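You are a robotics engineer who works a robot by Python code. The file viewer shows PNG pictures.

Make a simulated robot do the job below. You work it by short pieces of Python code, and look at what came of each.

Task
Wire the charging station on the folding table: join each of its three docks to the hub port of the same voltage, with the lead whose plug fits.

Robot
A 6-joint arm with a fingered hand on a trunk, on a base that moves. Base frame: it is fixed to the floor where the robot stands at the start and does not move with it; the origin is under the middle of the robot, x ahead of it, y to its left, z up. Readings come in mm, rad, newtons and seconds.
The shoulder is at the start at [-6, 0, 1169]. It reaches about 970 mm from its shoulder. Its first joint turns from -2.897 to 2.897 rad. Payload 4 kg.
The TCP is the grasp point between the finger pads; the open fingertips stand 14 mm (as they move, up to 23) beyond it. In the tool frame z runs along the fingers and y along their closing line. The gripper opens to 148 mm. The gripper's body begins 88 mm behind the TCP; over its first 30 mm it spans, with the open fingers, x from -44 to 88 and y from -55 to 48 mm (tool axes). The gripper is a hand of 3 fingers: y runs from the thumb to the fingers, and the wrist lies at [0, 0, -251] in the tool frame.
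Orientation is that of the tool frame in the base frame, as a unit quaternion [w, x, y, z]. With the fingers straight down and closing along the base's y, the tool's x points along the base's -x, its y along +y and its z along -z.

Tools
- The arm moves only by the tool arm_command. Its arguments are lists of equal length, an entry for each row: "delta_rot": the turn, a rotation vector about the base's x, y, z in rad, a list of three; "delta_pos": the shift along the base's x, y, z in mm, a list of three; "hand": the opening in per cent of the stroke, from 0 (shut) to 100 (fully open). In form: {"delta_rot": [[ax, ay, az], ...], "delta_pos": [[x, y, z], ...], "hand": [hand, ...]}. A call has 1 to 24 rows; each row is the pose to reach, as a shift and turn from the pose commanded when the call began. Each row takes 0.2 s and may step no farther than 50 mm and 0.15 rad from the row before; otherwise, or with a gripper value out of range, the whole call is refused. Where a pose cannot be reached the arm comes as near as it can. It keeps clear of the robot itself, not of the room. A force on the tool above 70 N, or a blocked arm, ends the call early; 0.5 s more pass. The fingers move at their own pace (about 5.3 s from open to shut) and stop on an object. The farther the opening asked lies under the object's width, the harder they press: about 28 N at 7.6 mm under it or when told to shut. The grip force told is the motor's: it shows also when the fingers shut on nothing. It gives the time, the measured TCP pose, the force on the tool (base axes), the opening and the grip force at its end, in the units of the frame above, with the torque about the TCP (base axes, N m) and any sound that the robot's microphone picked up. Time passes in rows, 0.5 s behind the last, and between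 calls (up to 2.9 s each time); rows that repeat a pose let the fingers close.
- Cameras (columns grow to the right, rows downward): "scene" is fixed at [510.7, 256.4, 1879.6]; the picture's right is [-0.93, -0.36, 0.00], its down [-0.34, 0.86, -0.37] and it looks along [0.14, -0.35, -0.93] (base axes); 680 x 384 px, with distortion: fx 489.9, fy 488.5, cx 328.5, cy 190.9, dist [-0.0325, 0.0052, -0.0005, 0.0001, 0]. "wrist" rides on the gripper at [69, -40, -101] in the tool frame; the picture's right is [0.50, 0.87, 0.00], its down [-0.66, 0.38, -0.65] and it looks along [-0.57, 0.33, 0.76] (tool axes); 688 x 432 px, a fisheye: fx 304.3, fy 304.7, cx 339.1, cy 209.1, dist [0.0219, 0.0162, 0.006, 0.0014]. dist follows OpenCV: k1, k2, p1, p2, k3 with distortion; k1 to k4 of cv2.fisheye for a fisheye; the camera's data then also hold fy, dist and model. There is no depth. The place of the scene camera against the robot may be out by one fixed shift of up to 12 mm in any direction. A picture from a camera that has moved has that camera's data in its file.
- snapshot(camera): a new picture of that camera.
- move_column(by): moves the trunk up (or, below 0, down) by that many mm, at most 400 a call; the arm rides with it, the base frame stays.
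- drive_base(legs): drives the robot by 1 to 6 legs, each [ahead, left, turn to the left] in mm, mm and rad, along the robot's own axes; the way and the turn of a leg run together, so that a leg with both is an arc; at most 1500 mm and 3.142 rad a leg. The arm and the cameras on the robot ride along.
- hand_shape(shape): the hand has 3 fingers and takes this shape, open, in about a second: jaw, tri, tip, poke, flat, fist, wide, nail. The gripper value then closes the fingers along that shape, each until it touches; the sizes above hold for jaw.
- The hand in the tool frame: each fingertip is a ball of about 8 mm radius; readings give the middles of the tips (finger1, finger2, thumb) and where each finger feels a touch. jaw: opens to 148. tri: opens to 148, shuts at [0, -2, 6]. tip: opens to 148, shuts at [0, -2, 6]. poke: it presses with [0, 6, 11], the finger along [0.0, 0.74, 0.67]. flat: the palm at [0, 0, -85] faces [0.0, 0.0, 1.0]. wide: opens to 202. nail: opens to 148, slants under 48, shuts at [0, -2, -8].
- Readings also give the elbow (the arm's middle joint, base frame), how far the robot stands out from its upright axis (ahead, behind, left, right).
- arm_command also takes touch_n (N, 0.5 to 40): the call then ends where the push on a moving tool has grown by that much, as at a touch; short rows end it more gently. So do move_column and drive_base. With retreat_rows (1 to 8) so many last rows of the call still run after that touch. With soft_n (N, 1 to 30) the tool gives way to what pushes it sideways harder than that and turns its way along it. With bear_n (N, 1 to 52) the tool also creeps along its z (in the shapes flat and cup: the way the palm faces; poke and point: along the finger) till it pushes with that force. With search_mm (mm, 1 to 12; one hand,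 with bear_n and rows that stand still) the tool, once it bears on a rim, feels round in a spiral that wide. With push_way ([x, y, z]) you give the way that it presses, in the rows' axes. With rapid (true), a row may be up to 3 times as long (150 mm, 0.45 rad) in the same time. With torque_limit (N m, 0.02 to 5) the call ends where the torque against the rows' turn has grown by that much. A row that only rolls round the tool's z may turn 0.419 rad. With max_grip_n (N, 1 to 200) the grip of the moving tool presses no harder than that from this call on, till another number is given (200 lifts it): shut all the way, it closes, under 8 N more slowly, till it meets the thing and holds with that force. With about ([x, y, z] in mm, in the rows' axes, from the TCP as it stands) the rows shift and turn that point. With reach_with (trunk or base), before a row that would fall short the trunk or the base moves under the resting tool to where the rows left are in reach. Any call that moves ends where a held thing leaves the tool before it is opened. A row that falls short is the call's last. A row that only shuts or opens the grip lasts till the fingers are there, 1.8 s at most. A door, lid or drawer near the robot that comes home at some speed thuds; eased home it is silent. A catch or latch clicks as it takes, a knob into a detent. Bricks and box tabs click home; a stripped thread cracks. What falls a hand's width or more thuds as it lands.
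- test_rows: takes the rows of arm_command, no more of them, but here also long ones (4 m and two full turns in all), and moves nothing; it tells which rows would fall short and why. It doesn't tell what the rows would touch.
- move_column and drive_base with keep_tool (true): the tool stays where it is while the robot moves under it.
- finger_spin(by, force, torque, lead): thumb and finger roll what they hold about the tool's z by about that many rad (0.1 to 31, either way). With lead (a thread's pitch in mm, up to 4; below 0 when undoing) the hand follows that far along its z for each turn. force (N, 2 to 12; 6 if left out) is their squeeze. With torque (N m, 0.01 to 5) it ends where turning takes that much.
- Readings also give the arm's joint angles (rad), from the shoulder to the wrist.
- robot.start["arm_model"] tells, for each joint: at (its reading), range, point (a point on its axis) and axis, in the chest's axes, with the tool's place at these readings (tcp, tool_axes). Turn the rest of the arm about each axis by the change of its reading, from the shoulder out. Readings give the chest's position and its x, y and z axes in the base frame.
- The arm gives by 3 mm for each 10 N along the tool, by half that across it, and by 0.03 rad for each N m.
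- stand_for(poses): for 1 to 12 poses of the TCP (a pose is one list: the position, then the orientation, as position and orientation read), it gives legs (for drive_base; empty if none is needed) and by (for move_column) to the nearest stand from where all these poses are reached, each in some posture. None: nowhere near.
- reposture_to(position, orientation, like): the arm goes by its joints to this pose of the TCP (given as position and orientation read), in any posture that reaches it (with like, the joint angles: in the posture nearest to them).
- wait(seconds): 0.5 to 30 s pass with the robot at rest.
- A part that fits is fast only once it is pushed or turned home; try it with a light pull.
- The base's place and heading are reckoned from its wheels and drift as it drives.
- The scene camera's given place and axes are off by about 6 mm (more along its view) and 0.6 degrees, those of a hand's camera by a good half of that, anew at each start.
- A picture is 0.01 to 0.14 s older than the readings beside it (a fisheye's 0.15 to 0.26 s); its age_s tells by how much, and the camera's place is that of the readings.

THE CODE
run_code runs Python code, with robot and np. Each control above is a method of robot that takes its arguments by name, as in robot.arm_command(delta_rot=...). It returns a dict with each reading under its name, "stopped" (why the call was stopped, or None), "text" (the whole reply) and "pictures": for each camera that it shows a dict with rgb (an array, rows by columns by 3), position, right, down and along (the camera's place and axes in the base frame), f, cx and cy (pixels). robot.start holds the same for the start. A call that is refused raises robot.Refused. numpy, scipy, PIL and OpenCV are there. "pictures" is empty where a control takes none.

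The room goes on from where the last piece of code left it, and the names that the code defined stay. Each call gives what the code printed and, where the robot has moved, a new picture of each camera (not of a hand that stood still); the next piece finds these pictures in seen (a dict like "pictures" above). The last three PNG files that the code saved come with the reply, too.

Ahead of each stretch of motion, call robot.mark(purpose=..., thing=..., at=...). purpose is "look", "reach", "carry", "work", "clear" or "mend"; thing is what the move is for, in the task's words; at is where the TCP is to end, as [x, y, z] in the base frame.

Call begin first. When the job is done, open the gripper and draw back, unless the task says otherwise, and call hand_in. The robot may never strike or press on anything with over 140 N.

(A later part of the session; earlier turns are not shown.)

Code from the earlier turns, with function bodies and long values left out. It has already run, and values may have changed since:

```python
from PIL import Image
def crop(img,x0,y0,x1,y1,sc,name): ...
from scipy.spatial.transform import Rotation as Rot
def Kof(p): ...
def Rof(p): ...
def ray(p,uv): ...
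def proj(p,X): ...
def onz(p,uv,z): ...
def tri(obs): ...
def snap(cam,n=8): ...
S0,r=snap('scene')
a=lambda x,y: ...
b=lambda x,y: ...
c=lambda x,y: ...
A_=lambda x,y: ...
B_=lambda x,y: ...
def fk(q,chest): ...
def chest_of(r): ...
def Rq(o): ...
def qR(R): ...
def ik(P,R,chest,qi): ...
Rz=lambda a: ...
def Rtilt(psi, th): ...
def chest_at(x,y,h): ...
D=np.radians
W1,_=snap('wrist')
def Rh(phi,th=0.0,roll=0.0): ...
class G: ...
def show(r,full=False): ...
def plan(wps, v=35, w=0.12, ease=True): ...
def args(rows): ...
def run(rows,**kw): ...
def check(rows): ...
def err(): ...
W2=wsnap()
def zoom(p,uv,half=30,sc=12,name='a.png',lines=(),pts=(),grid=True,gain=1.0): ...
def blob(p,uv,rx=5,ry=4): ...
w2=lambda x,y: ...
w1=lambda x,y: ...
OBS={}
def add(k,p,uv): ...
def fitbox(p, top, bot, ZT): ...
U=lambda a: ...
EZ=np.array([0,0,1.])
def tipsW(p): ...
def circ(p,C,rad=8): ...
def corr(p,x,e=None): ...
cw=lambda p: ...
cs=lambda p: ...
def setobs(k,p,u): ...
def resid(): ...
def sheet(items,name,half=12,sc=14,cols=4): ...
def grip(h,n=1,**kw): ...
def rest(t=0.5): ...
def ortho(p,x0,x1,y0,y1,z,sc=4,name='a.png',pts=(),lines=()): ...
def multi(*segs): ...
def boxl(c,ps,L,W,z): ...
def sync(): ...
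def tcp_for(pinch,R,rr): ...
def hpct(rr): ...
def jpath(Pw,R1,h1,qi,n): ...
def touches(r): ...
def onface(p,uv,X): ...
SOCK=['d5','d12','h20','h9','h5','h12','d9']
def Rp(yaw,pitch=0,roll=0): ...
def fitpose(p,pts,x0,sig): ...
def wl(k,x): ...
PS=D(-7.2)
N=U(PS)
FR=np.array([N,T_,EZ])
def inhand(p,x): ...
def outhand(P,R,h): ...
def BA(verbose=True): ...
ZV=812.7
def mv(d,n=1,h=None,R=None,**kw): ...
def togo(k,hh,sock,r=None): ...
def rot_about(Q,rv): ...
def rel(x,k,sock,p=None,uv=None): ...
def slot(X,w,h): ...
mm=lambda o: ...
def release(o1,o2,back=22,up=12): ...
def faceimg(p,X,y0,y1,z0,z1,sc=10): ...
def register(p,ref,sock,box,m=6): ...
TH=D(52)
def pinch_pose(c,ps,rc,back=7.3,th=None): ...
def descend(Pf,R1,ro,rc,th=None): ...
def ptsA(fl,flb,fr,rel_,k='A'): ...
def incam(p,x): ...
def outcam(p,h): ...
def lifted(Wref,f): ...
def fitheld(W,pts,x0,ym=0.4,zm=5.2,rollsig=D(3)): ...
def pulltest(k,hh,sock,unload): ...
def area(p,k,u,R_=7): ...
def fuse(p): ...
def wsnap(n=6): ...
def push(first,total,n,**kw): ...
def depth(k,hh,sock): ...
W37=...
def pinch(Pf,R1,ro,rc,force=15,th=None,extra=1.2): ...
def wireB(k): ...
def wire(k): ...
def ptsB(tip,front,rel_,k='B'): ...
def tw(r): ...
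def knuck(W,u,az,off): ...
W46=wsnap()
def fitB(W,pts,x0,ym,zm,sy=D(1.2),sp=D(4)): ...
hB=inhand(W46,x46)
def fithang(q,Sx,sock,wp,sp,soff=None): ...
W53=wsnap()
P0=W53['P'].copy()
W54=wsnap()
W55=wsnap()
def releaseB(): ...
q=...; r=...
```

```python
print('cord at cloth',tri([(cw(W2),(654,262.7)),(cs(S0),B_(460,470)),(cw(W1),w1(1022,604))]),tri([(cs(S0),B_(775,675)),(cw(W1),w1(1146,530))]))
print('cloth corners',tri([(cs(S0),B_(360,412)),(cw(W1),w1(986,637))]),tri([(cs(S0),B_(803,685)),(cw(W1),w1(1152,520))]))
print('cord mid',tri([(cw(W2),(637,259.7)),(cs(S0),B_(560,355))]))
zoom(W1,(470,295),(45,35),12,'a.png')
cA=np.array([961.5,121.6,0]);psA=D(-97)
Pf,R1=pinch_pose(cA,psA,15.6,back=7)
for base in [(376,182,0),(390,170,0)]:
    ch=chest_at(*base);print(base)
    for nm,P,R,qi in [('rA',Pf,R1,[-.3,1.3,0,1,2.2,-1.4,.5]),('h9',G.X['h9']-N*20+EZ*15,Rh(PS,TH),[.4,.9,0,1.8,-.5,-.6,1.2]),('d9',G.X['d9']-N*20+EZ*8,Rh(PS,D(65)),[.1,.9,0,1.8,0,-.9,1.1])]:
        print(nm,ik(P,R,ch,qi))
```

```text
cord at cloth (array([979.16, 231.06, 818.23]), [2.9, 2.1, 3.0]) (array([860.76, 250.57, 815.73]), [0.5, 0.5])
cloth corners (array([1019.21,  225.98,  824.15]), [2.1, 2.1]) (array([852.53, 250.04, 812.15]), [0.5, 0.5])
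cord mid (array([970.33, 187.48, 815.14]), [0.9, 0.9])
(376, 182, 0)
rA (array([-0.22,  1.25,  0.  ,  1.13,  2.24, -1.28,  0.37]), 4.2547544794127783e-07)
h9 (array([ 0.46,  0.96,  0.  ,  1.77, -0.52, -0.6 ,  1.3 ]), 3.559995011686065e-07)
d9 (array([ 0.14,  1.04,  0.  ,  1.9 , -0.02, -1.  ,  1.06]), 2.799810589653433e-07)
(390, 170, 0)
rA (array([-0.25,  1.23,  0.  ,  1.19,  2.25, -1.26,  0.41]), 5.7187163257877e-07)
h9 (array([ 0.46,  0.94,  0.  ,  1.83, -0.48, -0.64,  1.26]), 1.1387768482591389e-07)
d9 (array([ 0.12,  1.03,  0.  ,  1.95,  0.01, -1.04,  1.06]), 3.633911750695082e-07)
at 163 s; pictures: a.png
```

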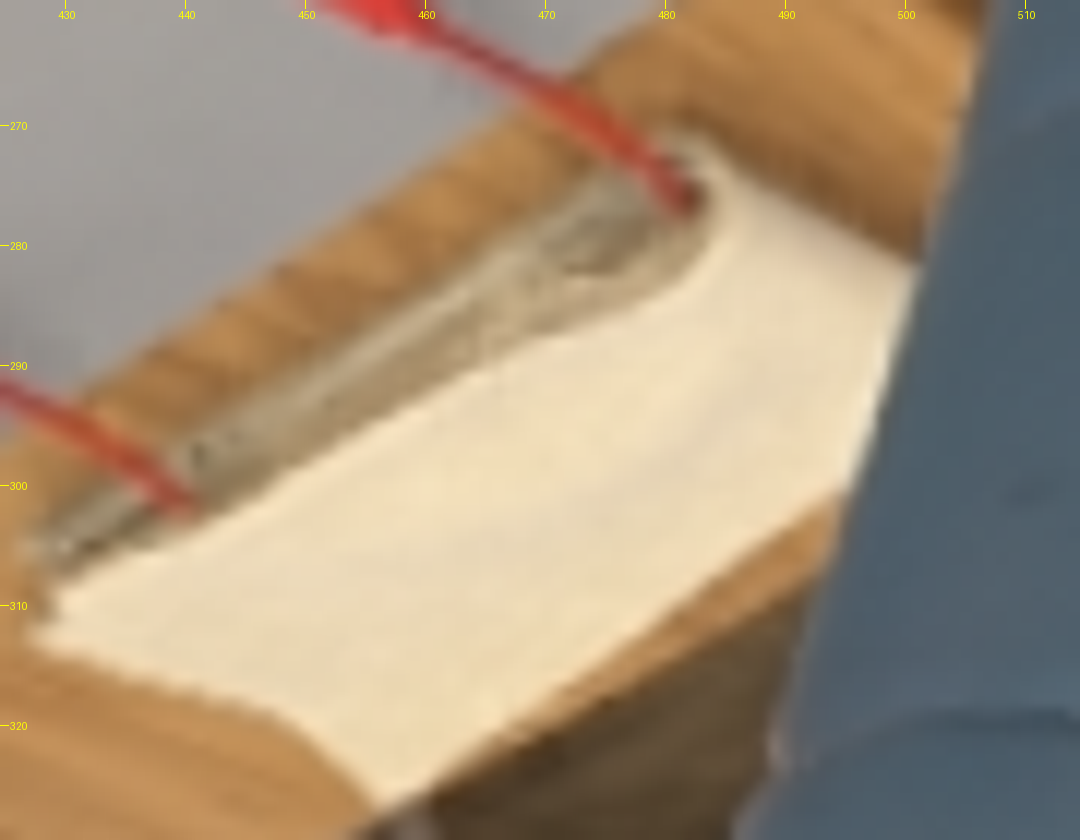

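```python
robot.mark(purpose="reach",thing="red lead's hub plug",at=Pf.tolist())
rows=plan([([950,-150,905],Rh(D(-14),D(60)),mm(27)),([935,-60,910],Rh(D(-40),TH),mm(27))],v=25,w=.11)
print(check(rows)[[0,-1]]);run(rows)
Pm=np.array(G.r['position'])
G.r=robot.drive_base(legs=[[15,130,0]]);rest();show(G.r,True);sync()
W57=wsnap()
print([ (k,proj(cw(W57),G.X[k])) for k in SOCK])
```

```text
[[ 0.42  0.92  2.   -0.27 -0.95  1.12  0.  ]
 [-0.04  0.78  2.05  0.91 -0.74  0.8   0.  ]]
time: 167.5
position: [949.7, 67.6, 908.6]
orientation: [0.249, 0.898, -0.078, 0.354]
wrist_force: [-0.6, 0.3, 0.6]
mean force: [0.02, 0.27, 0.06]
torque: [-0.02, -0.05, -0.01]
grip_width: 27.5
gripper_force: 0.1
shape: jaw
fingertips: [[18.4, 9.6, 5.7], [-18.8, 10.8, 5.6], [-0.5, -21.0, 6.6]]
joint angles: [-0.04, 0.775, 0.0, 2.044, 0.923, -0.721, 0.777]
elbow: [674.9, 187.4, 1389.2]
trunk travel left (down, up): [-317.0, 0.0]
robot x, y, heading: [375.1, 178.5, 0.003]
stands out: [601.0, 260.0, 337.0, 260.0]
chest position: [341.8, 176.4, 1171.4]
chest axes: [[0.9978, -0.001, -0.067], [0.001, 1.0, 0.0], [0.067, -0.0001, 0.9978]]
[('d5', array([490.58, 163.37])), ('d12', array([467.9 , 143.52])), ('h20', array([438.96, 119.55])), ('h9', array([416.89, 102.31])), ('h5', array([389.1 ,  81.61])), ('h12', array([353.26,  57.09])), ('d9', array([261.17,   1.36]))]
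at 168 s; pictures: scene, wrist
```

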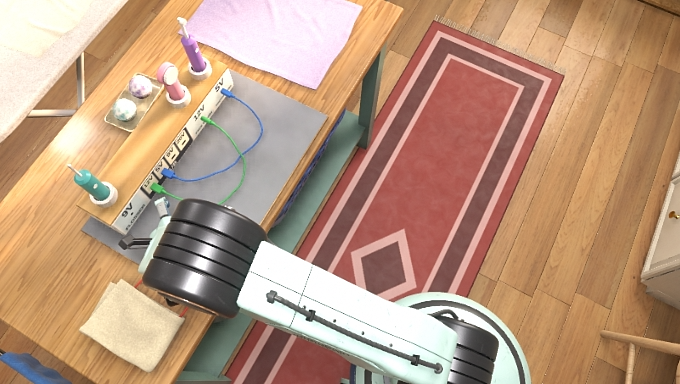

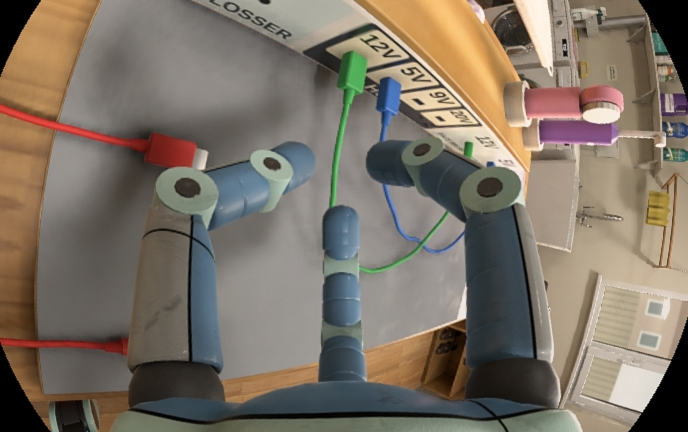

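```python
for k,u in [('h9',(418,102)),('h20',(440,119))]:
    u=blob(W57,u,6,4);print(k,u,FR@(onz(cw(W57),u,G.X[k][2])-G.X[k]))
f=U(psA)
rows=plan([([957,115,890],Rh(D(-72),TH),mm(27)),(Pf-f*13+EZ*28,Rh(D(-93),TH),mm(27)),(Pf-f*12+EZ*16,R1,mm(27))],v=14,w=.09)
print(check(rows)[[0,-1]]);t=robot.test_rows(**args(rows+[(Pf,R1,mm(27))]))['text'];print(t)
if 'every row is in reach' in t:
    run(rows);rest();show(G.r);err()
    W58=wsnap();o=ortho(cw(W58),915,1005,80,180,ZV+9.7,10,'a.png',pts=tipsW(W58),lines=[boxl(cA,psA,27,16,0)])
```

```text
h9 [417.96 101.22] [ 1.74 -1.42  0.  ]
h20 [439.77 118.35] [ 1.84 -1.32  0.  ]
[[-0.08  0.8   2.    1.09 -0.74  0.72  0.  ]
 [-0.25  1.25  1.07  2.27 -1.33  0.33  0.  ]]
every row is in reach
fingertips at the last pose, as now bent (base frame): [[961.0, 111.0, 845.0], [944.0, 132.0, 820.0], [981.0, 128.0, 820.0]]
time: 170.9
position: [963.5, 140.1, 847.9]
orientation: [0.39, 0.753, -0.494, 0.194]
wrist_force: [-0.2, 0.2, -0.1]
mean force: [-0.06, -0.11, -0.23]
torque: [0.01, 0.02, 0.0]
grip_width: 27.5
gripper_force: 0.0
fingertips: [[18.4, 9.6, 5.7], [-18.8, 10.8, 5.6], [-0.5, -21.0, 6.6]]
joint angles: [-0.251, 1.246, 0.0, 1.077, 2.271, -1.319, 0.328]
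chest position: [341.8, 176.4, 1171.4]
err pos [-0.31 -0.28 -0.24] rot deg [0.4  0.18 0.36]
at 171 s; pictures: scene, wrist, a.png
```

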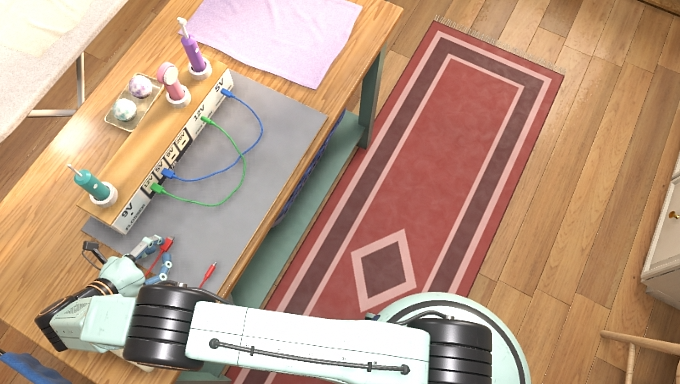

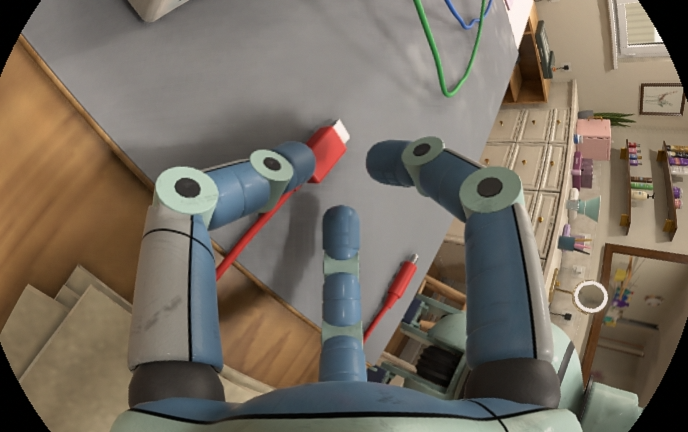

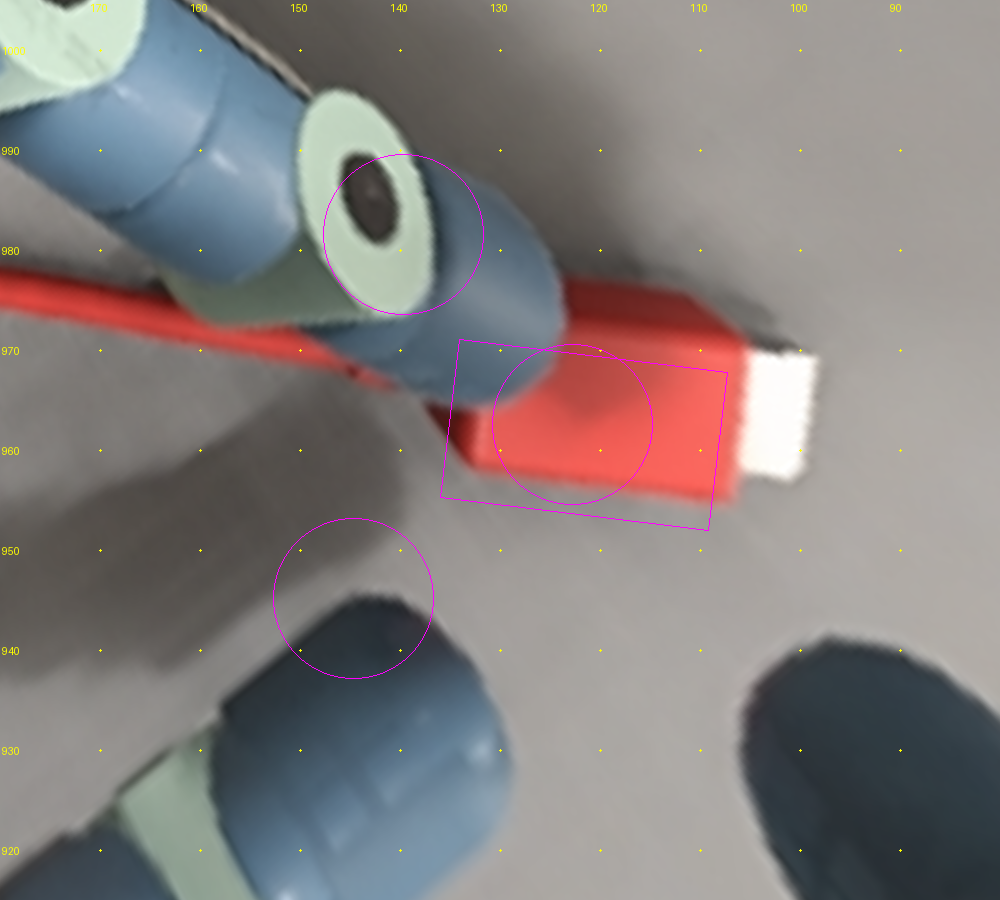

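```python
DR=np.array([1.7,-1.6,0]);X_old=dict(G.X);G.X={k:v+DR for k,v in X_old.items()}
def cs(p):
    q=corr(p,G.ms);q['position']=q['position']+DR;return q
cA=np.array([964.7,119.2,0]);psA=D(-97)
Pf,R1=pinch_pose(cA,psA,15.6,back=7.0)
r,t=descend(Pf,R1,21.3,15.6)
if r['stopped'] and t[1:,2].max()<825:
    pinch(Pf,R1,21.3,15.6,extra=0.4);W59=wsnap();print(tipsW(W59));zoom(W59,(330,180),(42,48),12,'a.png',gain=1.2)
```

```text
STOPPED: stopped in row 9: the force on the tool changed by as much as was asked; the commanded pose now lies on the row's line, as far along as the tool got
tips [[947.01 130.49 821.98]
 [983.35 125.38 821.16]] touch [None, None, array([981.7, 121.3, 812.5])] TCP-Pf [-0.14 -0.17  1.76]
time: 175.6
position: [965.4, 125.9, 830.7]
orientation: [0.39, 0.752, -0.494, 0.193]
wrist_force: [-0.7, 0.0, 1.4]
mean force: [-0.6, 0.49, 0.78]
torque: [-0.02, 0.01, -0.01]
grip_width: 18.9
gripper_force: 15.1
fingertips: [[-0.1, 0.0, -3.2], [-12.1, 9.2, 3.7], [0.5, -15.5, 4.7]]
touch: [[-6.4, 3.1, 5.1], [-9.8, 4.5, 4.1], [-1.9, -10.4, 5.5]]
joint angles: [-0.227, 1.279, 0.0, 1.058, 2.253, -1.297, 0.328]
chest position: [341.7, 176.4, 1171.4]
[array([959.3, 125.1, 824.4]), array([956.7, 127.6, 823.3]), array([973.3, 124.9, 821.9])]
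[[966.01 127.31 832.68]
 [951.88 127.15 823.92]
 [979.38 124.01 822.03]]
at 176 s; pictures: scene, wrist, a.png
```

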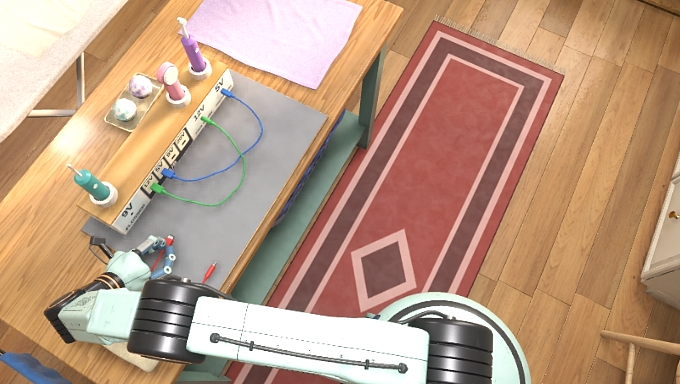

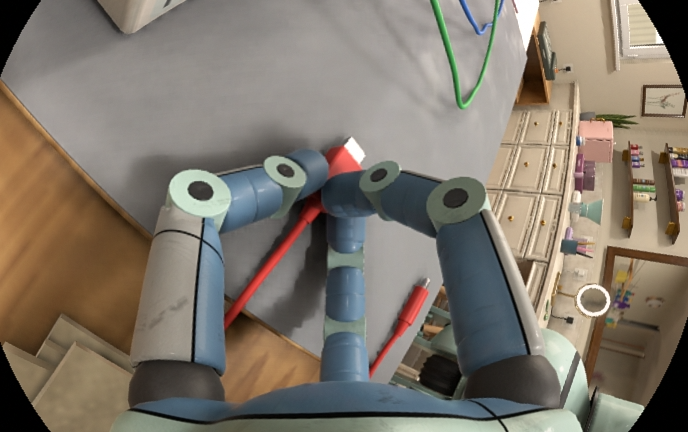

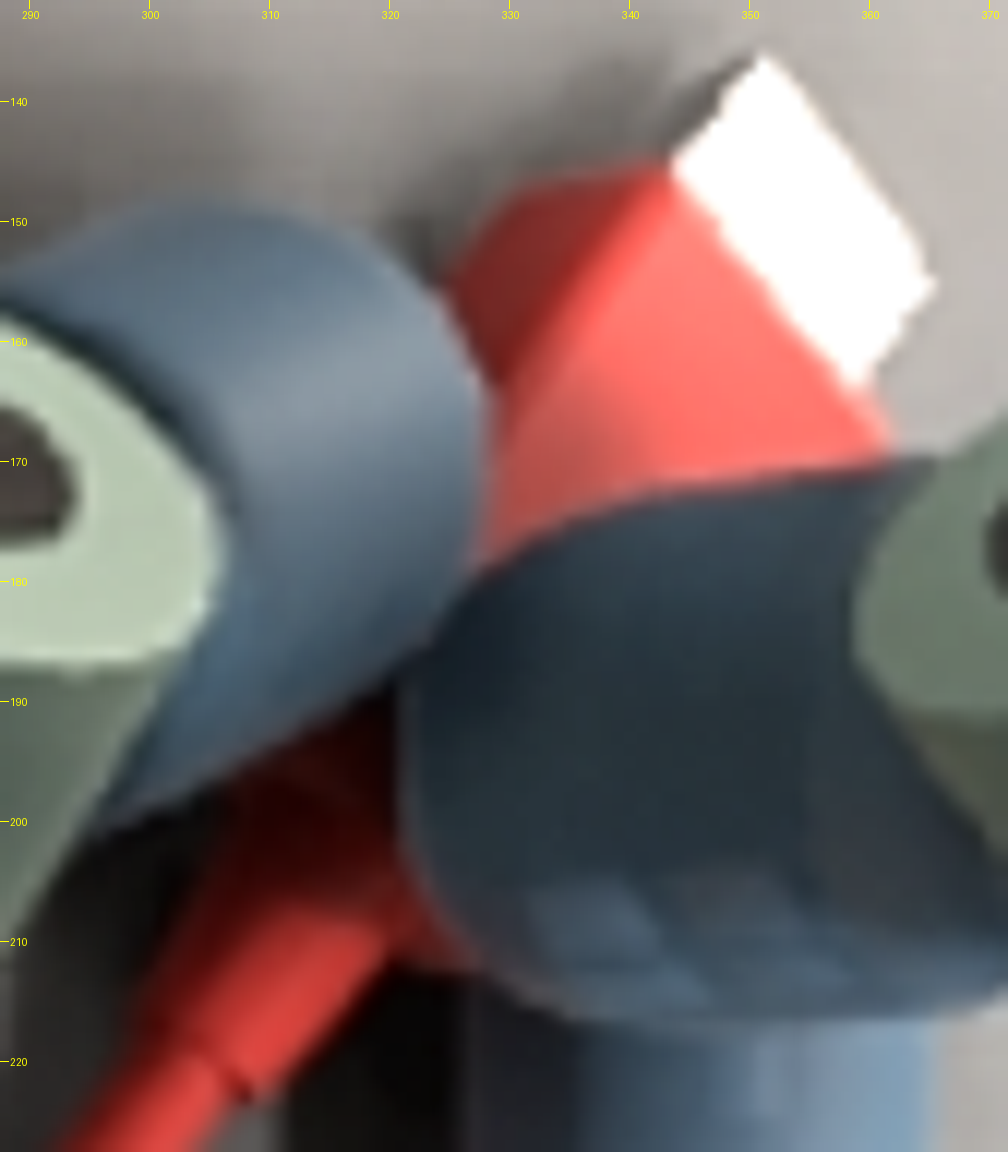

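```python
x59=fitpose(cw(W59),ptsA((343.3,144.5),(330.3,147),(362.3,168),(303.3,221)),np.array([963,105,ZV+4.9,psA,0,0]),np.array([9,9,.01,1,D(.5),D(3)]));print((tipsW(W59)-x59[:3])@Rp(*x59[3:]))
Rin=Rh(PS-D(1),TH);hA=inhand(W59,x59)
Ppre=G.X['h9']-N*(9.5+16)-Rin@hA[0]+EZ*1
robot.mark(purpose="carry",thing="red lead's hub plug",at=Ppre.tolist())
P=G.P.copy();R=G.R;f=U(psA)
r=run([(P+EZ*z+f*d_,R,0) for z,d_ in [(4,0),(9,3),(13,10),(16,20),(18,31),(20,43),(22,55)]]);rest();show(G.r)
W60=wsnap()
for i,w in enumerate([W59,W60]): ortho(cw(w),940,1100,170,330,820,4,'ab'[i]+'.png')
```

```text
pose [963.85 104.2  817.6 ] [-92.39  -0.33  -3.26] res [-0.2  0.5 -0.6 -0.3 -0.3  0.6  0.8 -0.8]
[[-23.08   0.33  15.25]
 [-22.39 -13.26   5.7 ]
 [-20.41  14.41   5.38]]
time: 178.0
position: [961.0, 70.8, 852.3]
orientation: [0.39, 0.753, -0.494, 0.194]
wrist_force: [-0.7, -0.2, -0.8]
mean force: [0.09, 0.0, 0.09]
torque: [0.02, 0.01, 0.03]
grip_width: 18.2
gripper_force: 15.7
fingertips: [[-0.5, -1.9, -3.9], [-13.2, 7.9, 4.2], [-0.1, -16.8, 5.7]]
touch: [-, [-11.5, 2.9, 4.1], [-1.9, -10.9, 4.9]]
joint angles: [-0.145, 1.19, 0.0, 1.19, 2.196, -1.223, 0.328]
chest position: [341.8, 176.4, 1171.4]
at 178 s; pictures: scene, wrist, a.png, b.png
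```

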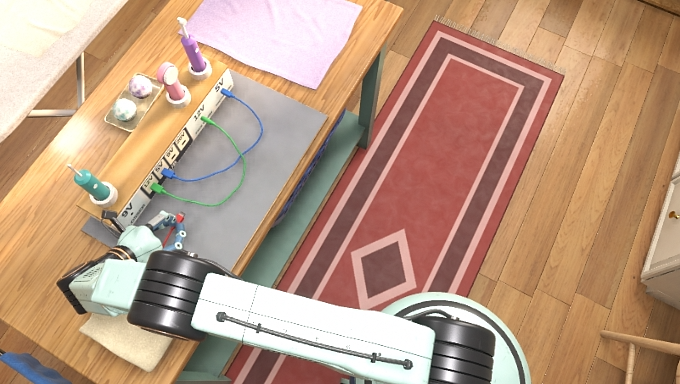

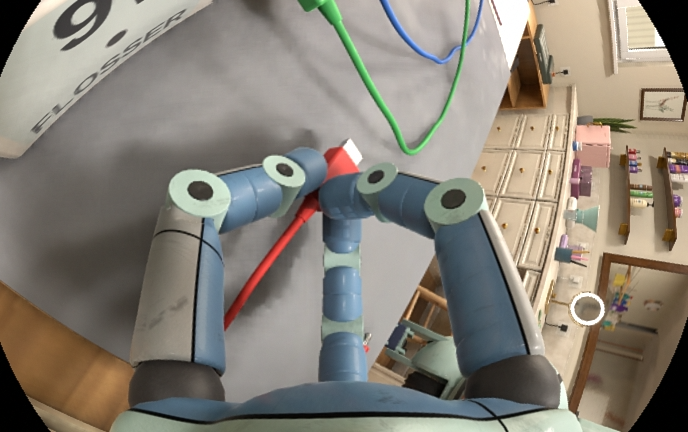

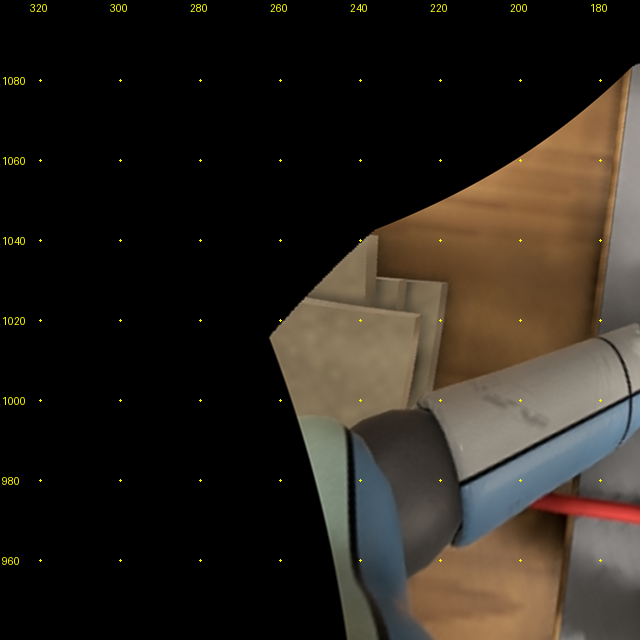

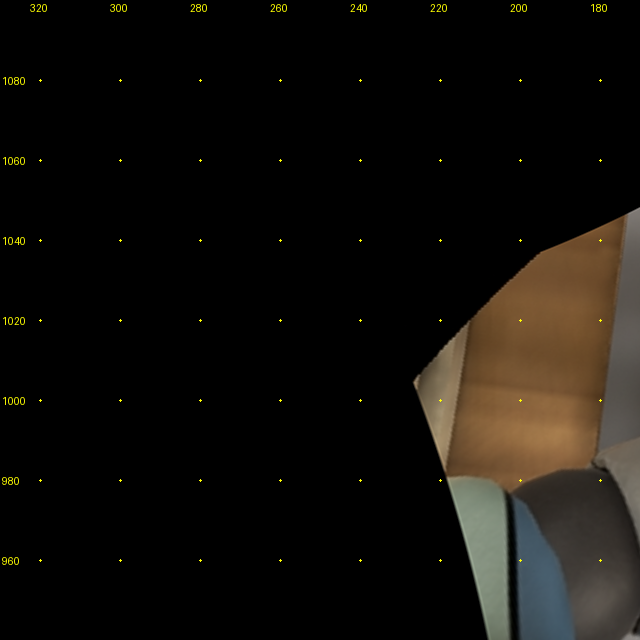

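```python
rows=plan([([958,58,870],Rh(D(-94),TH),0),([952,25,880],Rh(D(-82),TH),0),([948,-15,883],Rh(D(-62),TH),0),([953,-50,882],Rh(D(-35),TH),0),(Ppre-N*18+EZ*5,Rin,0),(Ppre,Rin,0)],v=12,w=.085)
print(len(rows),check(rows)[[0,-1]])
r=run(rows);rest();show(G.r);err()
W61=wsnap();zoom(W61,(340,165),(50,65),10,'a.png')
Sx,_=snap('scene');ortho(cs(Sx),780,1100,-120,400,ZV+5,2.5,'b.png')
```

```text
22 [[-0.14  1.15  1.25  2.17 -1.2   0.33  0.  ]
 [ 0.46  0.94  1.84 -0.45 -0.64  1.25  0.  ]]
time: 183.2
position: [990.1, -65.3, 865.8]
orientation: [0.144, 0.882, 0.169, 0.416]
wrist_force: [0.0, -0.2, -0.8]
mean force: [-0.19, 0.42, -0.25]
torque: [-0.01, 0.0, -0.02]
grip_width: 18.1
gripper_force: 15.1
fingertips: [[-0.5, -1.9, -3.9], [-15.4, 7.7, 5.5], [0.0, -15.4, 4.9]]
touch: [-, [-11.8, 4.1, 4.1], [-2.4, -11.0, 4.8]]
joint angles: [0.456, 0.942, 0.0, 1.843, -0.443, -0.648, 1.239]
chest position: [341.8, 176.4, 1171.4]
err pos [-1.16 -0.45  0.17] rot deg [ 0.01 -0.23 -0.08]
at 183 s; pictures: scene, wrist, a.png, b.png
```

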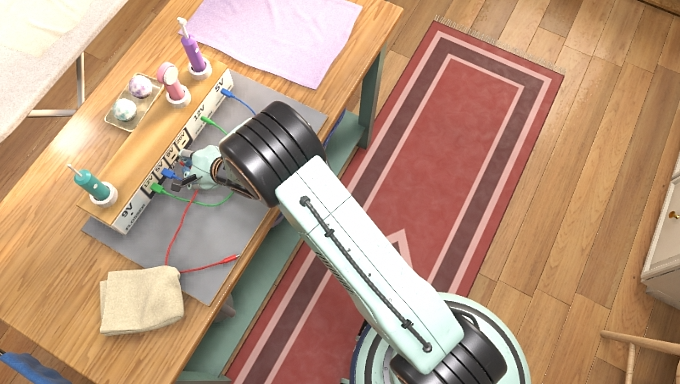

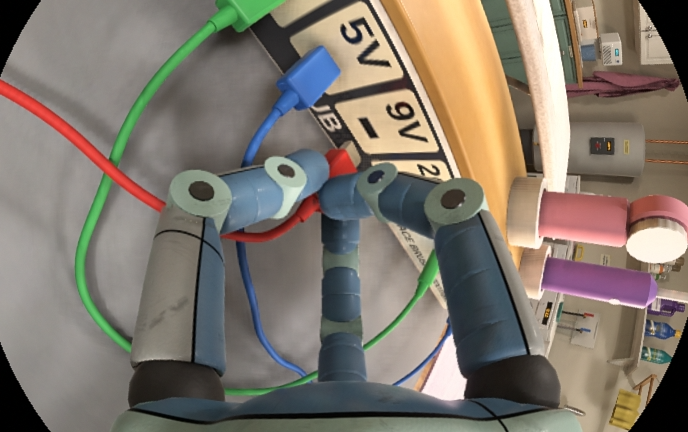

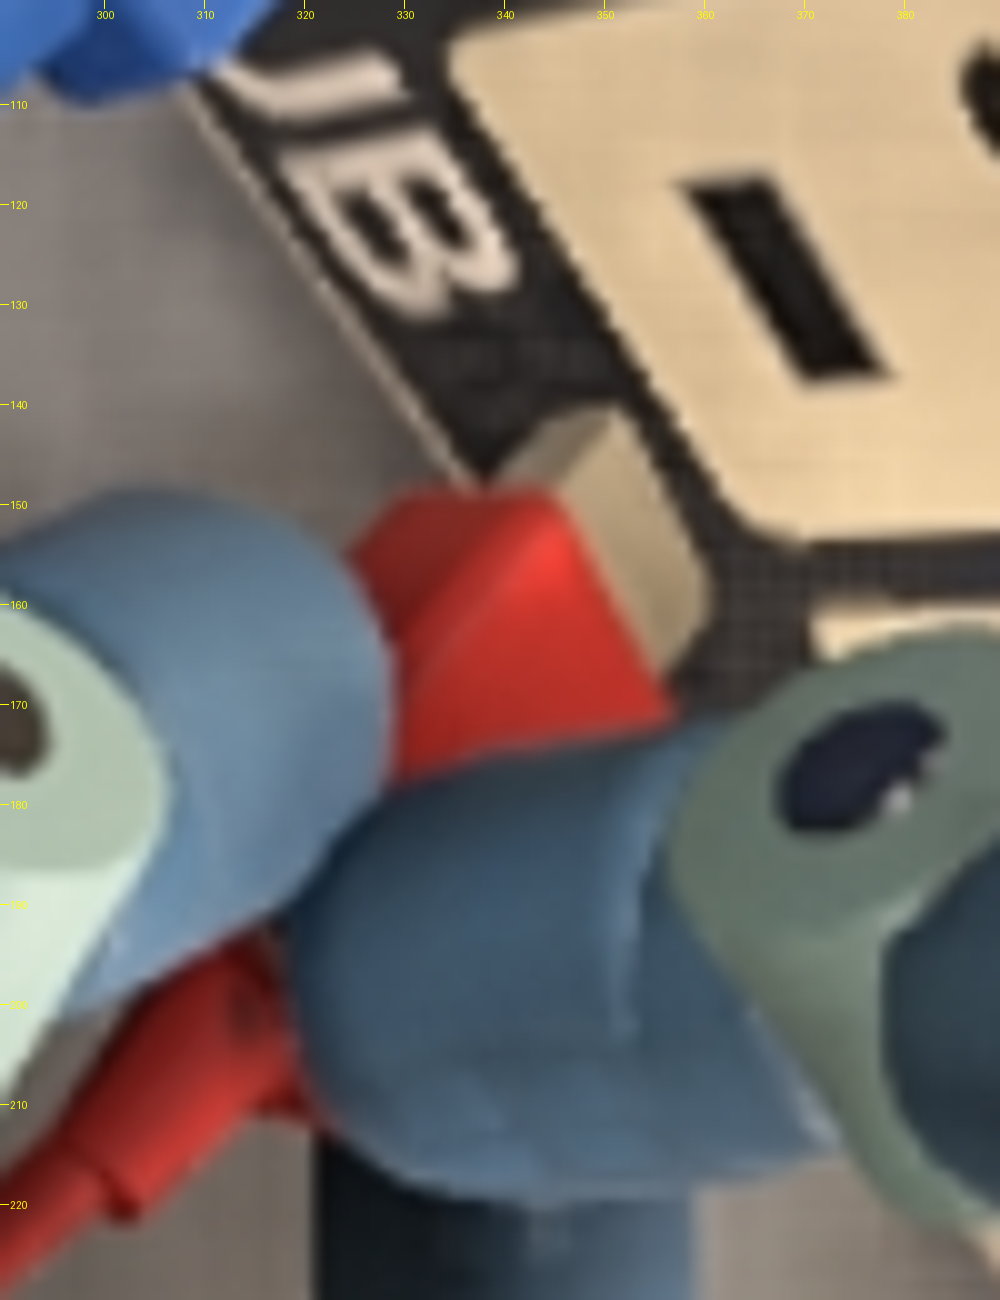

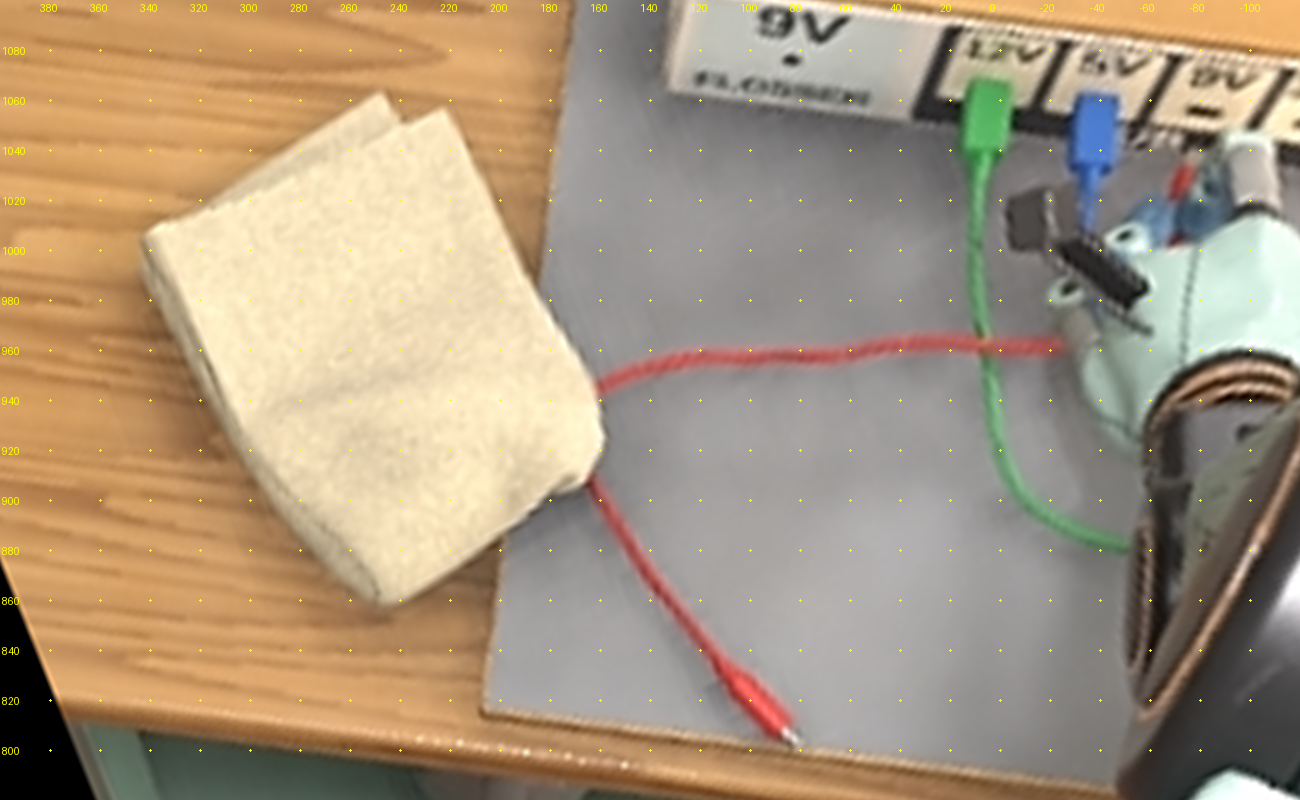

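```python
W62=wsnap();S62,_=snap('scene')
Image.fromarray(W62['rgb']).resize((1376,864),Image.BICUBIC).save('a.png')
Image.fromarray(S62['rgb']).resize((1360,768),Image.BICUBIC).save('b.png')
zoom(W62,(345,165),(65,65),7,'c.png')
show(G.r)
```

```text
time: 183.2
position: [990.1, -65.3, 865.8]
orientation: [0.144, 0.882, 0.169, 0.416]
wrist_force: [0.0, -0.2, -0.8]
mean force: [-0.19, 0.42, -0.25]
torque: [-0.01, 0.0, -0.02]
grip_width: 18.1
gripper_force: 15.1
fingertips: [[-0.5, -1.9, -3.9], [-15.4, 7.7, 5.5], [0.0, -15.4, 4.9]]
touch: [-, [-11.8, 4.1, 4.1], [-2.4, -11.0, 4.8]]
joint angles: [0.456, 0.942, 0.0, 1.843, -0.443, -0.648, 1.239]
chest position: [341.8, 176.4, 1171.4]
at 183 s; pictures: a.png, b.png, c.png
```

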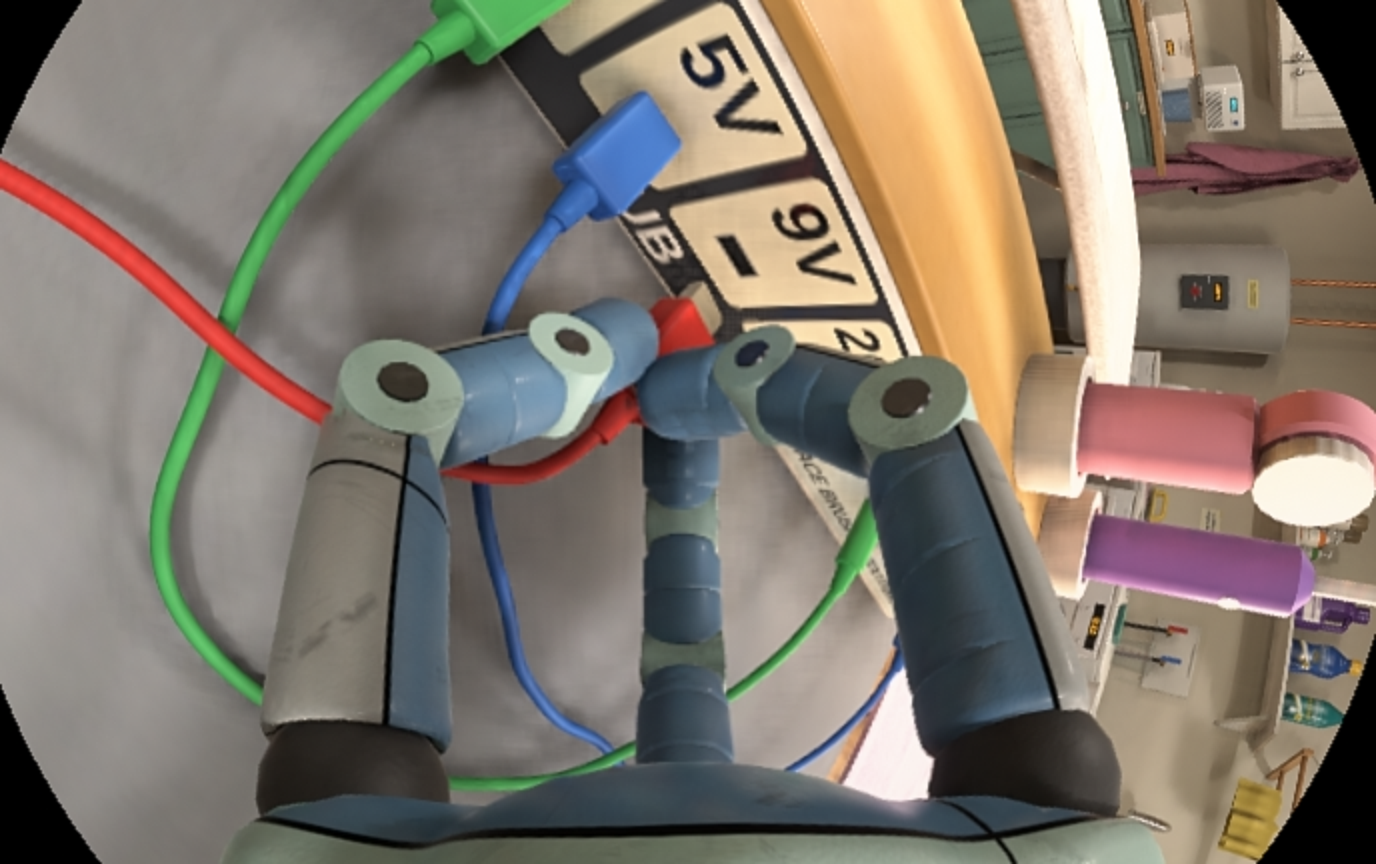

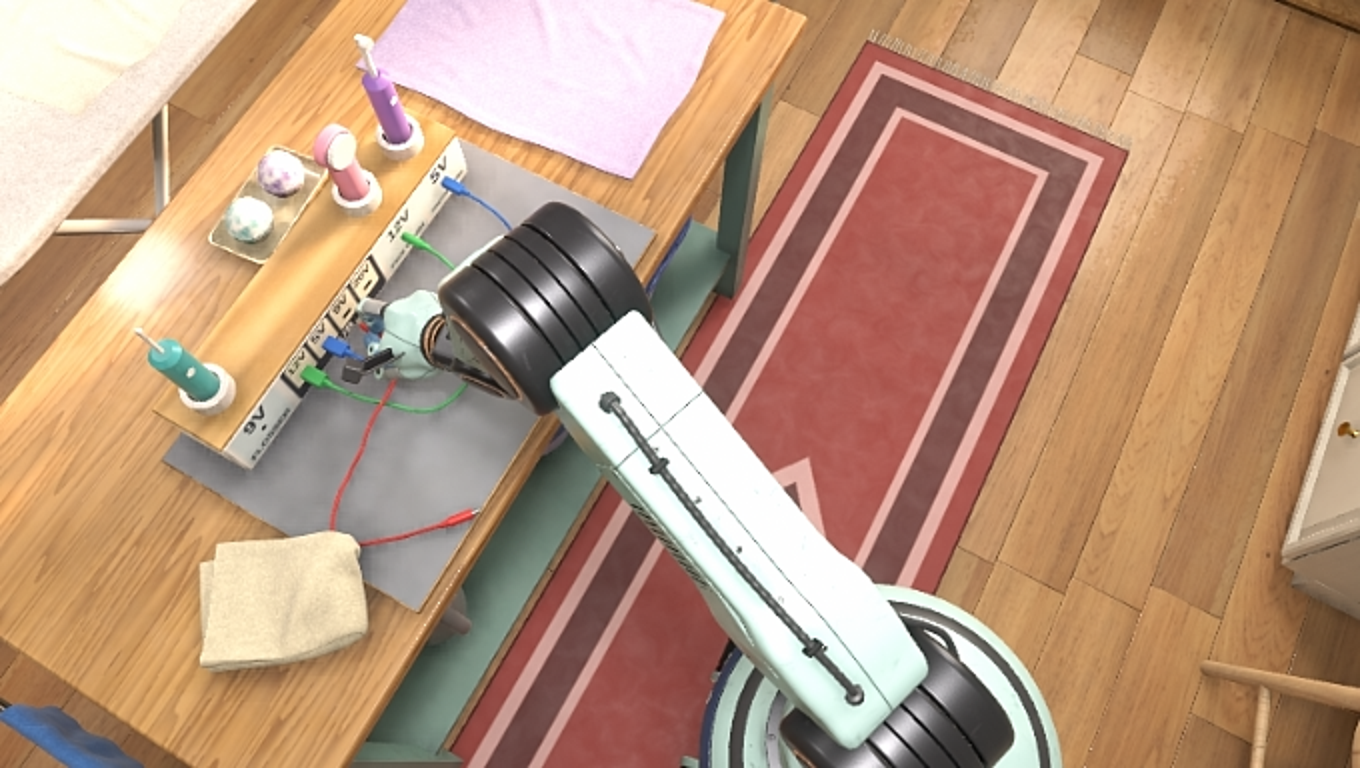

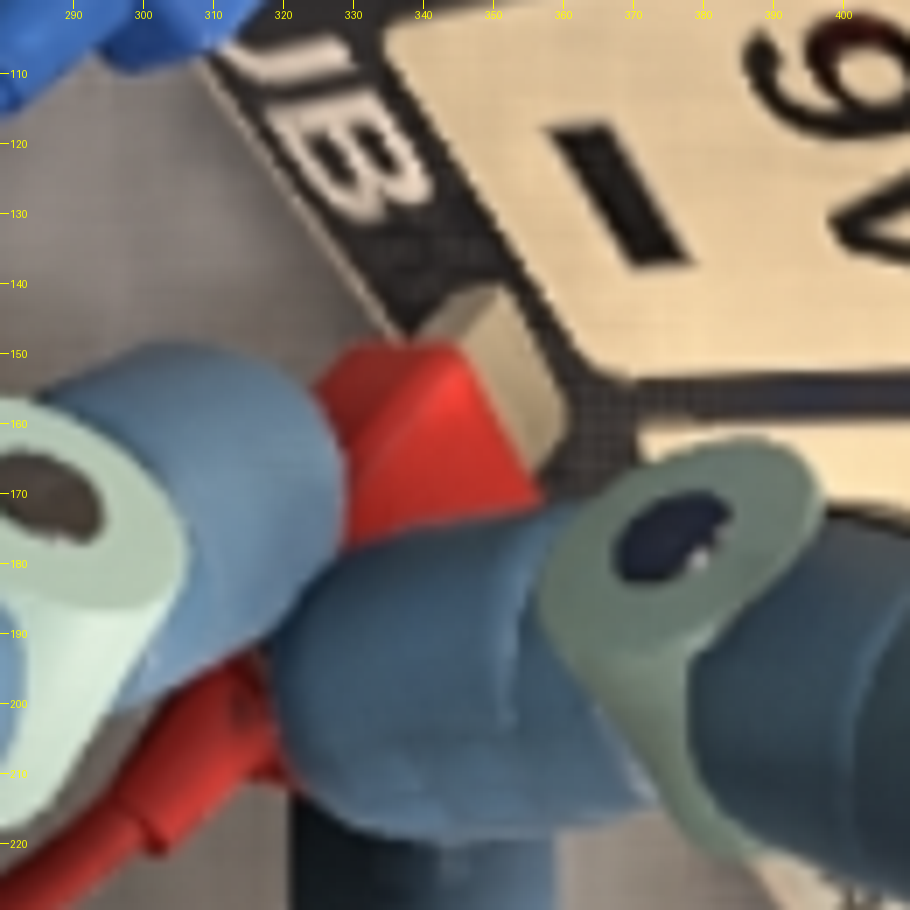

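```python
uc=np.mean([(356.8,117.6),(366.3,116.7),(379.5,137.4),(369.8,138)],0)
setobs('h9',W62,uc)
pts=ptsA((344.8,147.8),(330,148.3),(358,173),(299.3,217.7))+[((9.5,6,2.25),(351.3,140.3)),((9.5,-6,2.25),(361,157.7)),((9.5,6,-2.25),(345,140.9))]
x0=outhand(W62['P'],W62['R'],hA);rel(x0,'A','h9',cw(W62),uc)
x=fitheld(W62,pts,x0);rel(x,'A','h9',cw(W62),uc);rel(x,'A','h9')
x2=fitheld(W62,pts,x);rel(x2,'A','h9',cw(W62),uc)
zoom(cw(W62),(345,165),(65,65),7,'c.png',lines=wl('A',x2)+[slot(G.X['h9'],13.2,5.7)])
print(onface(cw(W62),uc,G.X['h9'])-G.X['h9'])
```

```text
tip->socket [16.79 -3.18 -3.31] ypr [ 3.27 -0.96 -2.97]
res [-0.7  0.3 -0.8  0.3  0.1  0.7  0.1 -0.2  0.5 -0.8  0.6  0.5  0.  -1. ] mid in plug [-21.56   0.59   4.36]
tip->socket [17.39  0.22 -0.74] ypr [-3.37  1.79  3.24]
tip->socket [17.39  2.74  1.05] ypr [-3.37  1.79  3.24]
res [-0.6  0.4 -0.8  0.3 -0.   0.7  0.3 -0.4  0.5 -0.7  0.4  0.6 -0.  -1. ] mid in plug [-21.78   0.78   4.55]
tip->socket [17.2   0.42 -0.4 ] ypr [-3.47  2.05  3.86]
[-0.32 -2.5  -1.8 ]
at 183 s; pictures: c.png
```

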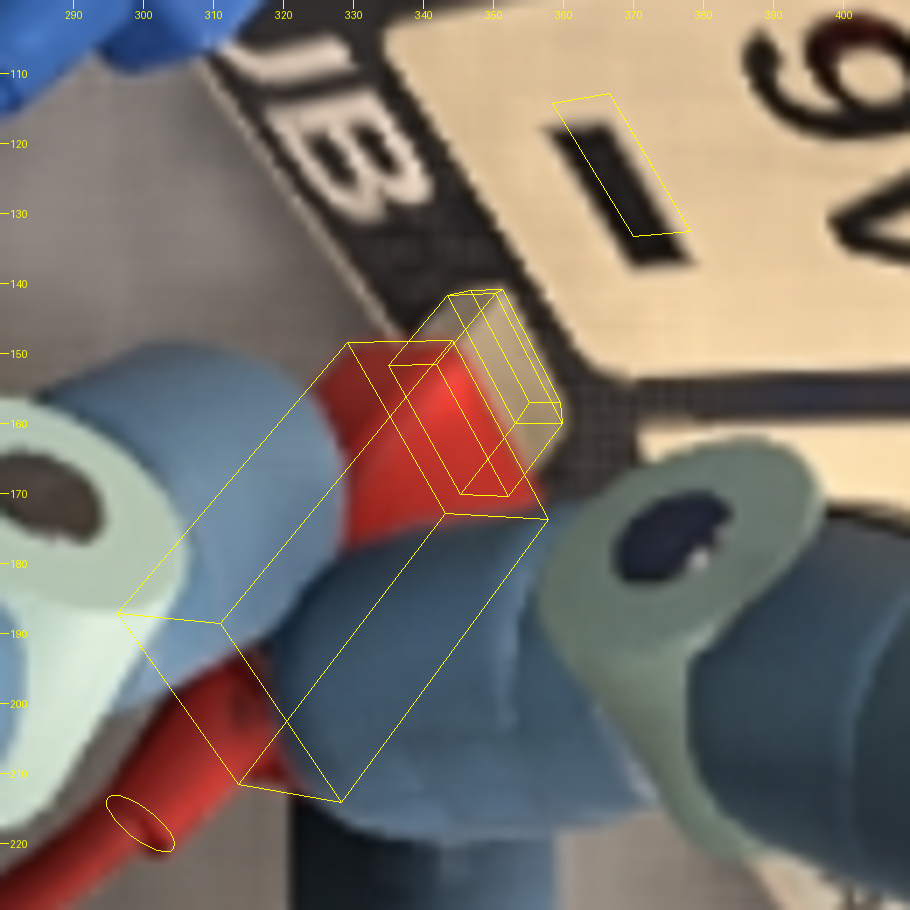

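```python
q=cw(W62);d=ray(q,uc);print(FR@d, FR@(q['position']-G.X['h9']))
Xz=onz(q,uc,G.X['h9'][2]);print(Xz,FR@(Xz-G.X['h9']))
for n in ['W56','W57','W58','W59','W60','W61']:
    w=globals()[n];print(n,w['P'],proj(cw(w),G.X['h9']))
print({k:v.round(1) for k,v in G.X.items()})
print({k:len(v) for k,v in OBS.items()})
```

```text
[ 0.62 -0.43 -0.65] [-103.76   68.8   106.47]
[1035.28  -71.52  851.61] [-1.72 -1.33  0.  ]
W56 [ 973.2  -180.41  885.87] [204.55 -36.67]
W57 [950.16  66.79 908.25] [417.95 101.05]
W58 [963.59 140.13 847.82] [423.83 -95.87]
W59 [965.75 124.76 830.76] [ 441.43 -100.39]
W60 [960.34  70.38 852.27] [380.88 -78.24]
W61 [990.46 -64.61 865.9 ] [368.44 123.47]
{'d5': array([1011.9, -275.6,  851.6]), 'd12': array([1022.7, -187.9,  851.6]), 'h20': array([1032. , -112.4,  851.6]), 'h9': array([1037.2,  -70.4,  851.6]), 'C_fl': array([ 862.3, -170.3,  822.6]), 'C_fr': array([ 863.8, -158.6,  822.5]), 'C_rr': array([ 890. , -161.6,  822.7]), 'C_rl': array([ 889. , -173.2,  822.5]), 'gtip': array([ 875.7, -121.9,  817.7]), 'gfront': array([ 862.9, -120.2,  818.1]), 'mat': array([ 749.6, -325. ,  812.4]), 'gA_top': array([866.8,   0.5, 822.5]), 'mat2': array([817.8, 206.4, 806. ]), 'h5': array([1042.3,  -28.9,  851.6]), 'h12': array([1047.4,   12.7,  851.5]), 'd9': array([1056.9,   89.2,  851.6])}
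{'d5': 8, 'd12': 9, 'h20': 4, 'h9': 6, 'C_fl': 2, 'C_fr': 2, 'C_rr': 2, 'C_rl': 2, 'gtip': 4, 'gfront': 3, 'mat': 4, 'gA_top': 3, 'mat2': 3, 'h5': 3, 'h12': 5, 'd9': 5}
at 183 s; pictures: none, as the robot has not moved
```

```python
Xn=0.7*Xz+0.3*onface(q,uc,G.X['h9']);DH=Xn-G.X['h9'];G.X['h9']=Xn
hA=inhand(W62,x2)
dR=Rot.from_rotvec(np.array([D(-2.5),D(-1.5),D(3.7)])@FR).as_matrix()
Rn=dR@G.R
xx=outhand(W62['P'],dR@W62['R'],hA);tip=xx[:3]+Rp(*xx[3:])@[9.5,0,0]
d=FR@(Xn-tip)+[-4,.3,.3];print(d)
robot.mark(purpose="carry",thing="red lead's hub plug to the 9V hub port",at=(G.P+d@FR+N*13.5).tolist())
mv(d,4,R=Rn);rest();W63=wsnap();togo('A',hA,'h9')
zoom(cw(W63),(345,165),(65,65),7,'c.png',lines=wl('A',outhand(W63['P'],W63['R'],hA))+[slot(G.X['h9'],13.2,5.7)])
zoom(cw(W63),(352,155),(30,30),15,'b.png')
```

```text
[11.46  0.26  0.28]
to go [ 2.94 -0.52  0.1 ] ypr [0.06 0.7  1.61] F [-0.34  1.04  0.12]
at 185 s; pictures: scene, wrist, c.png, b.png
```

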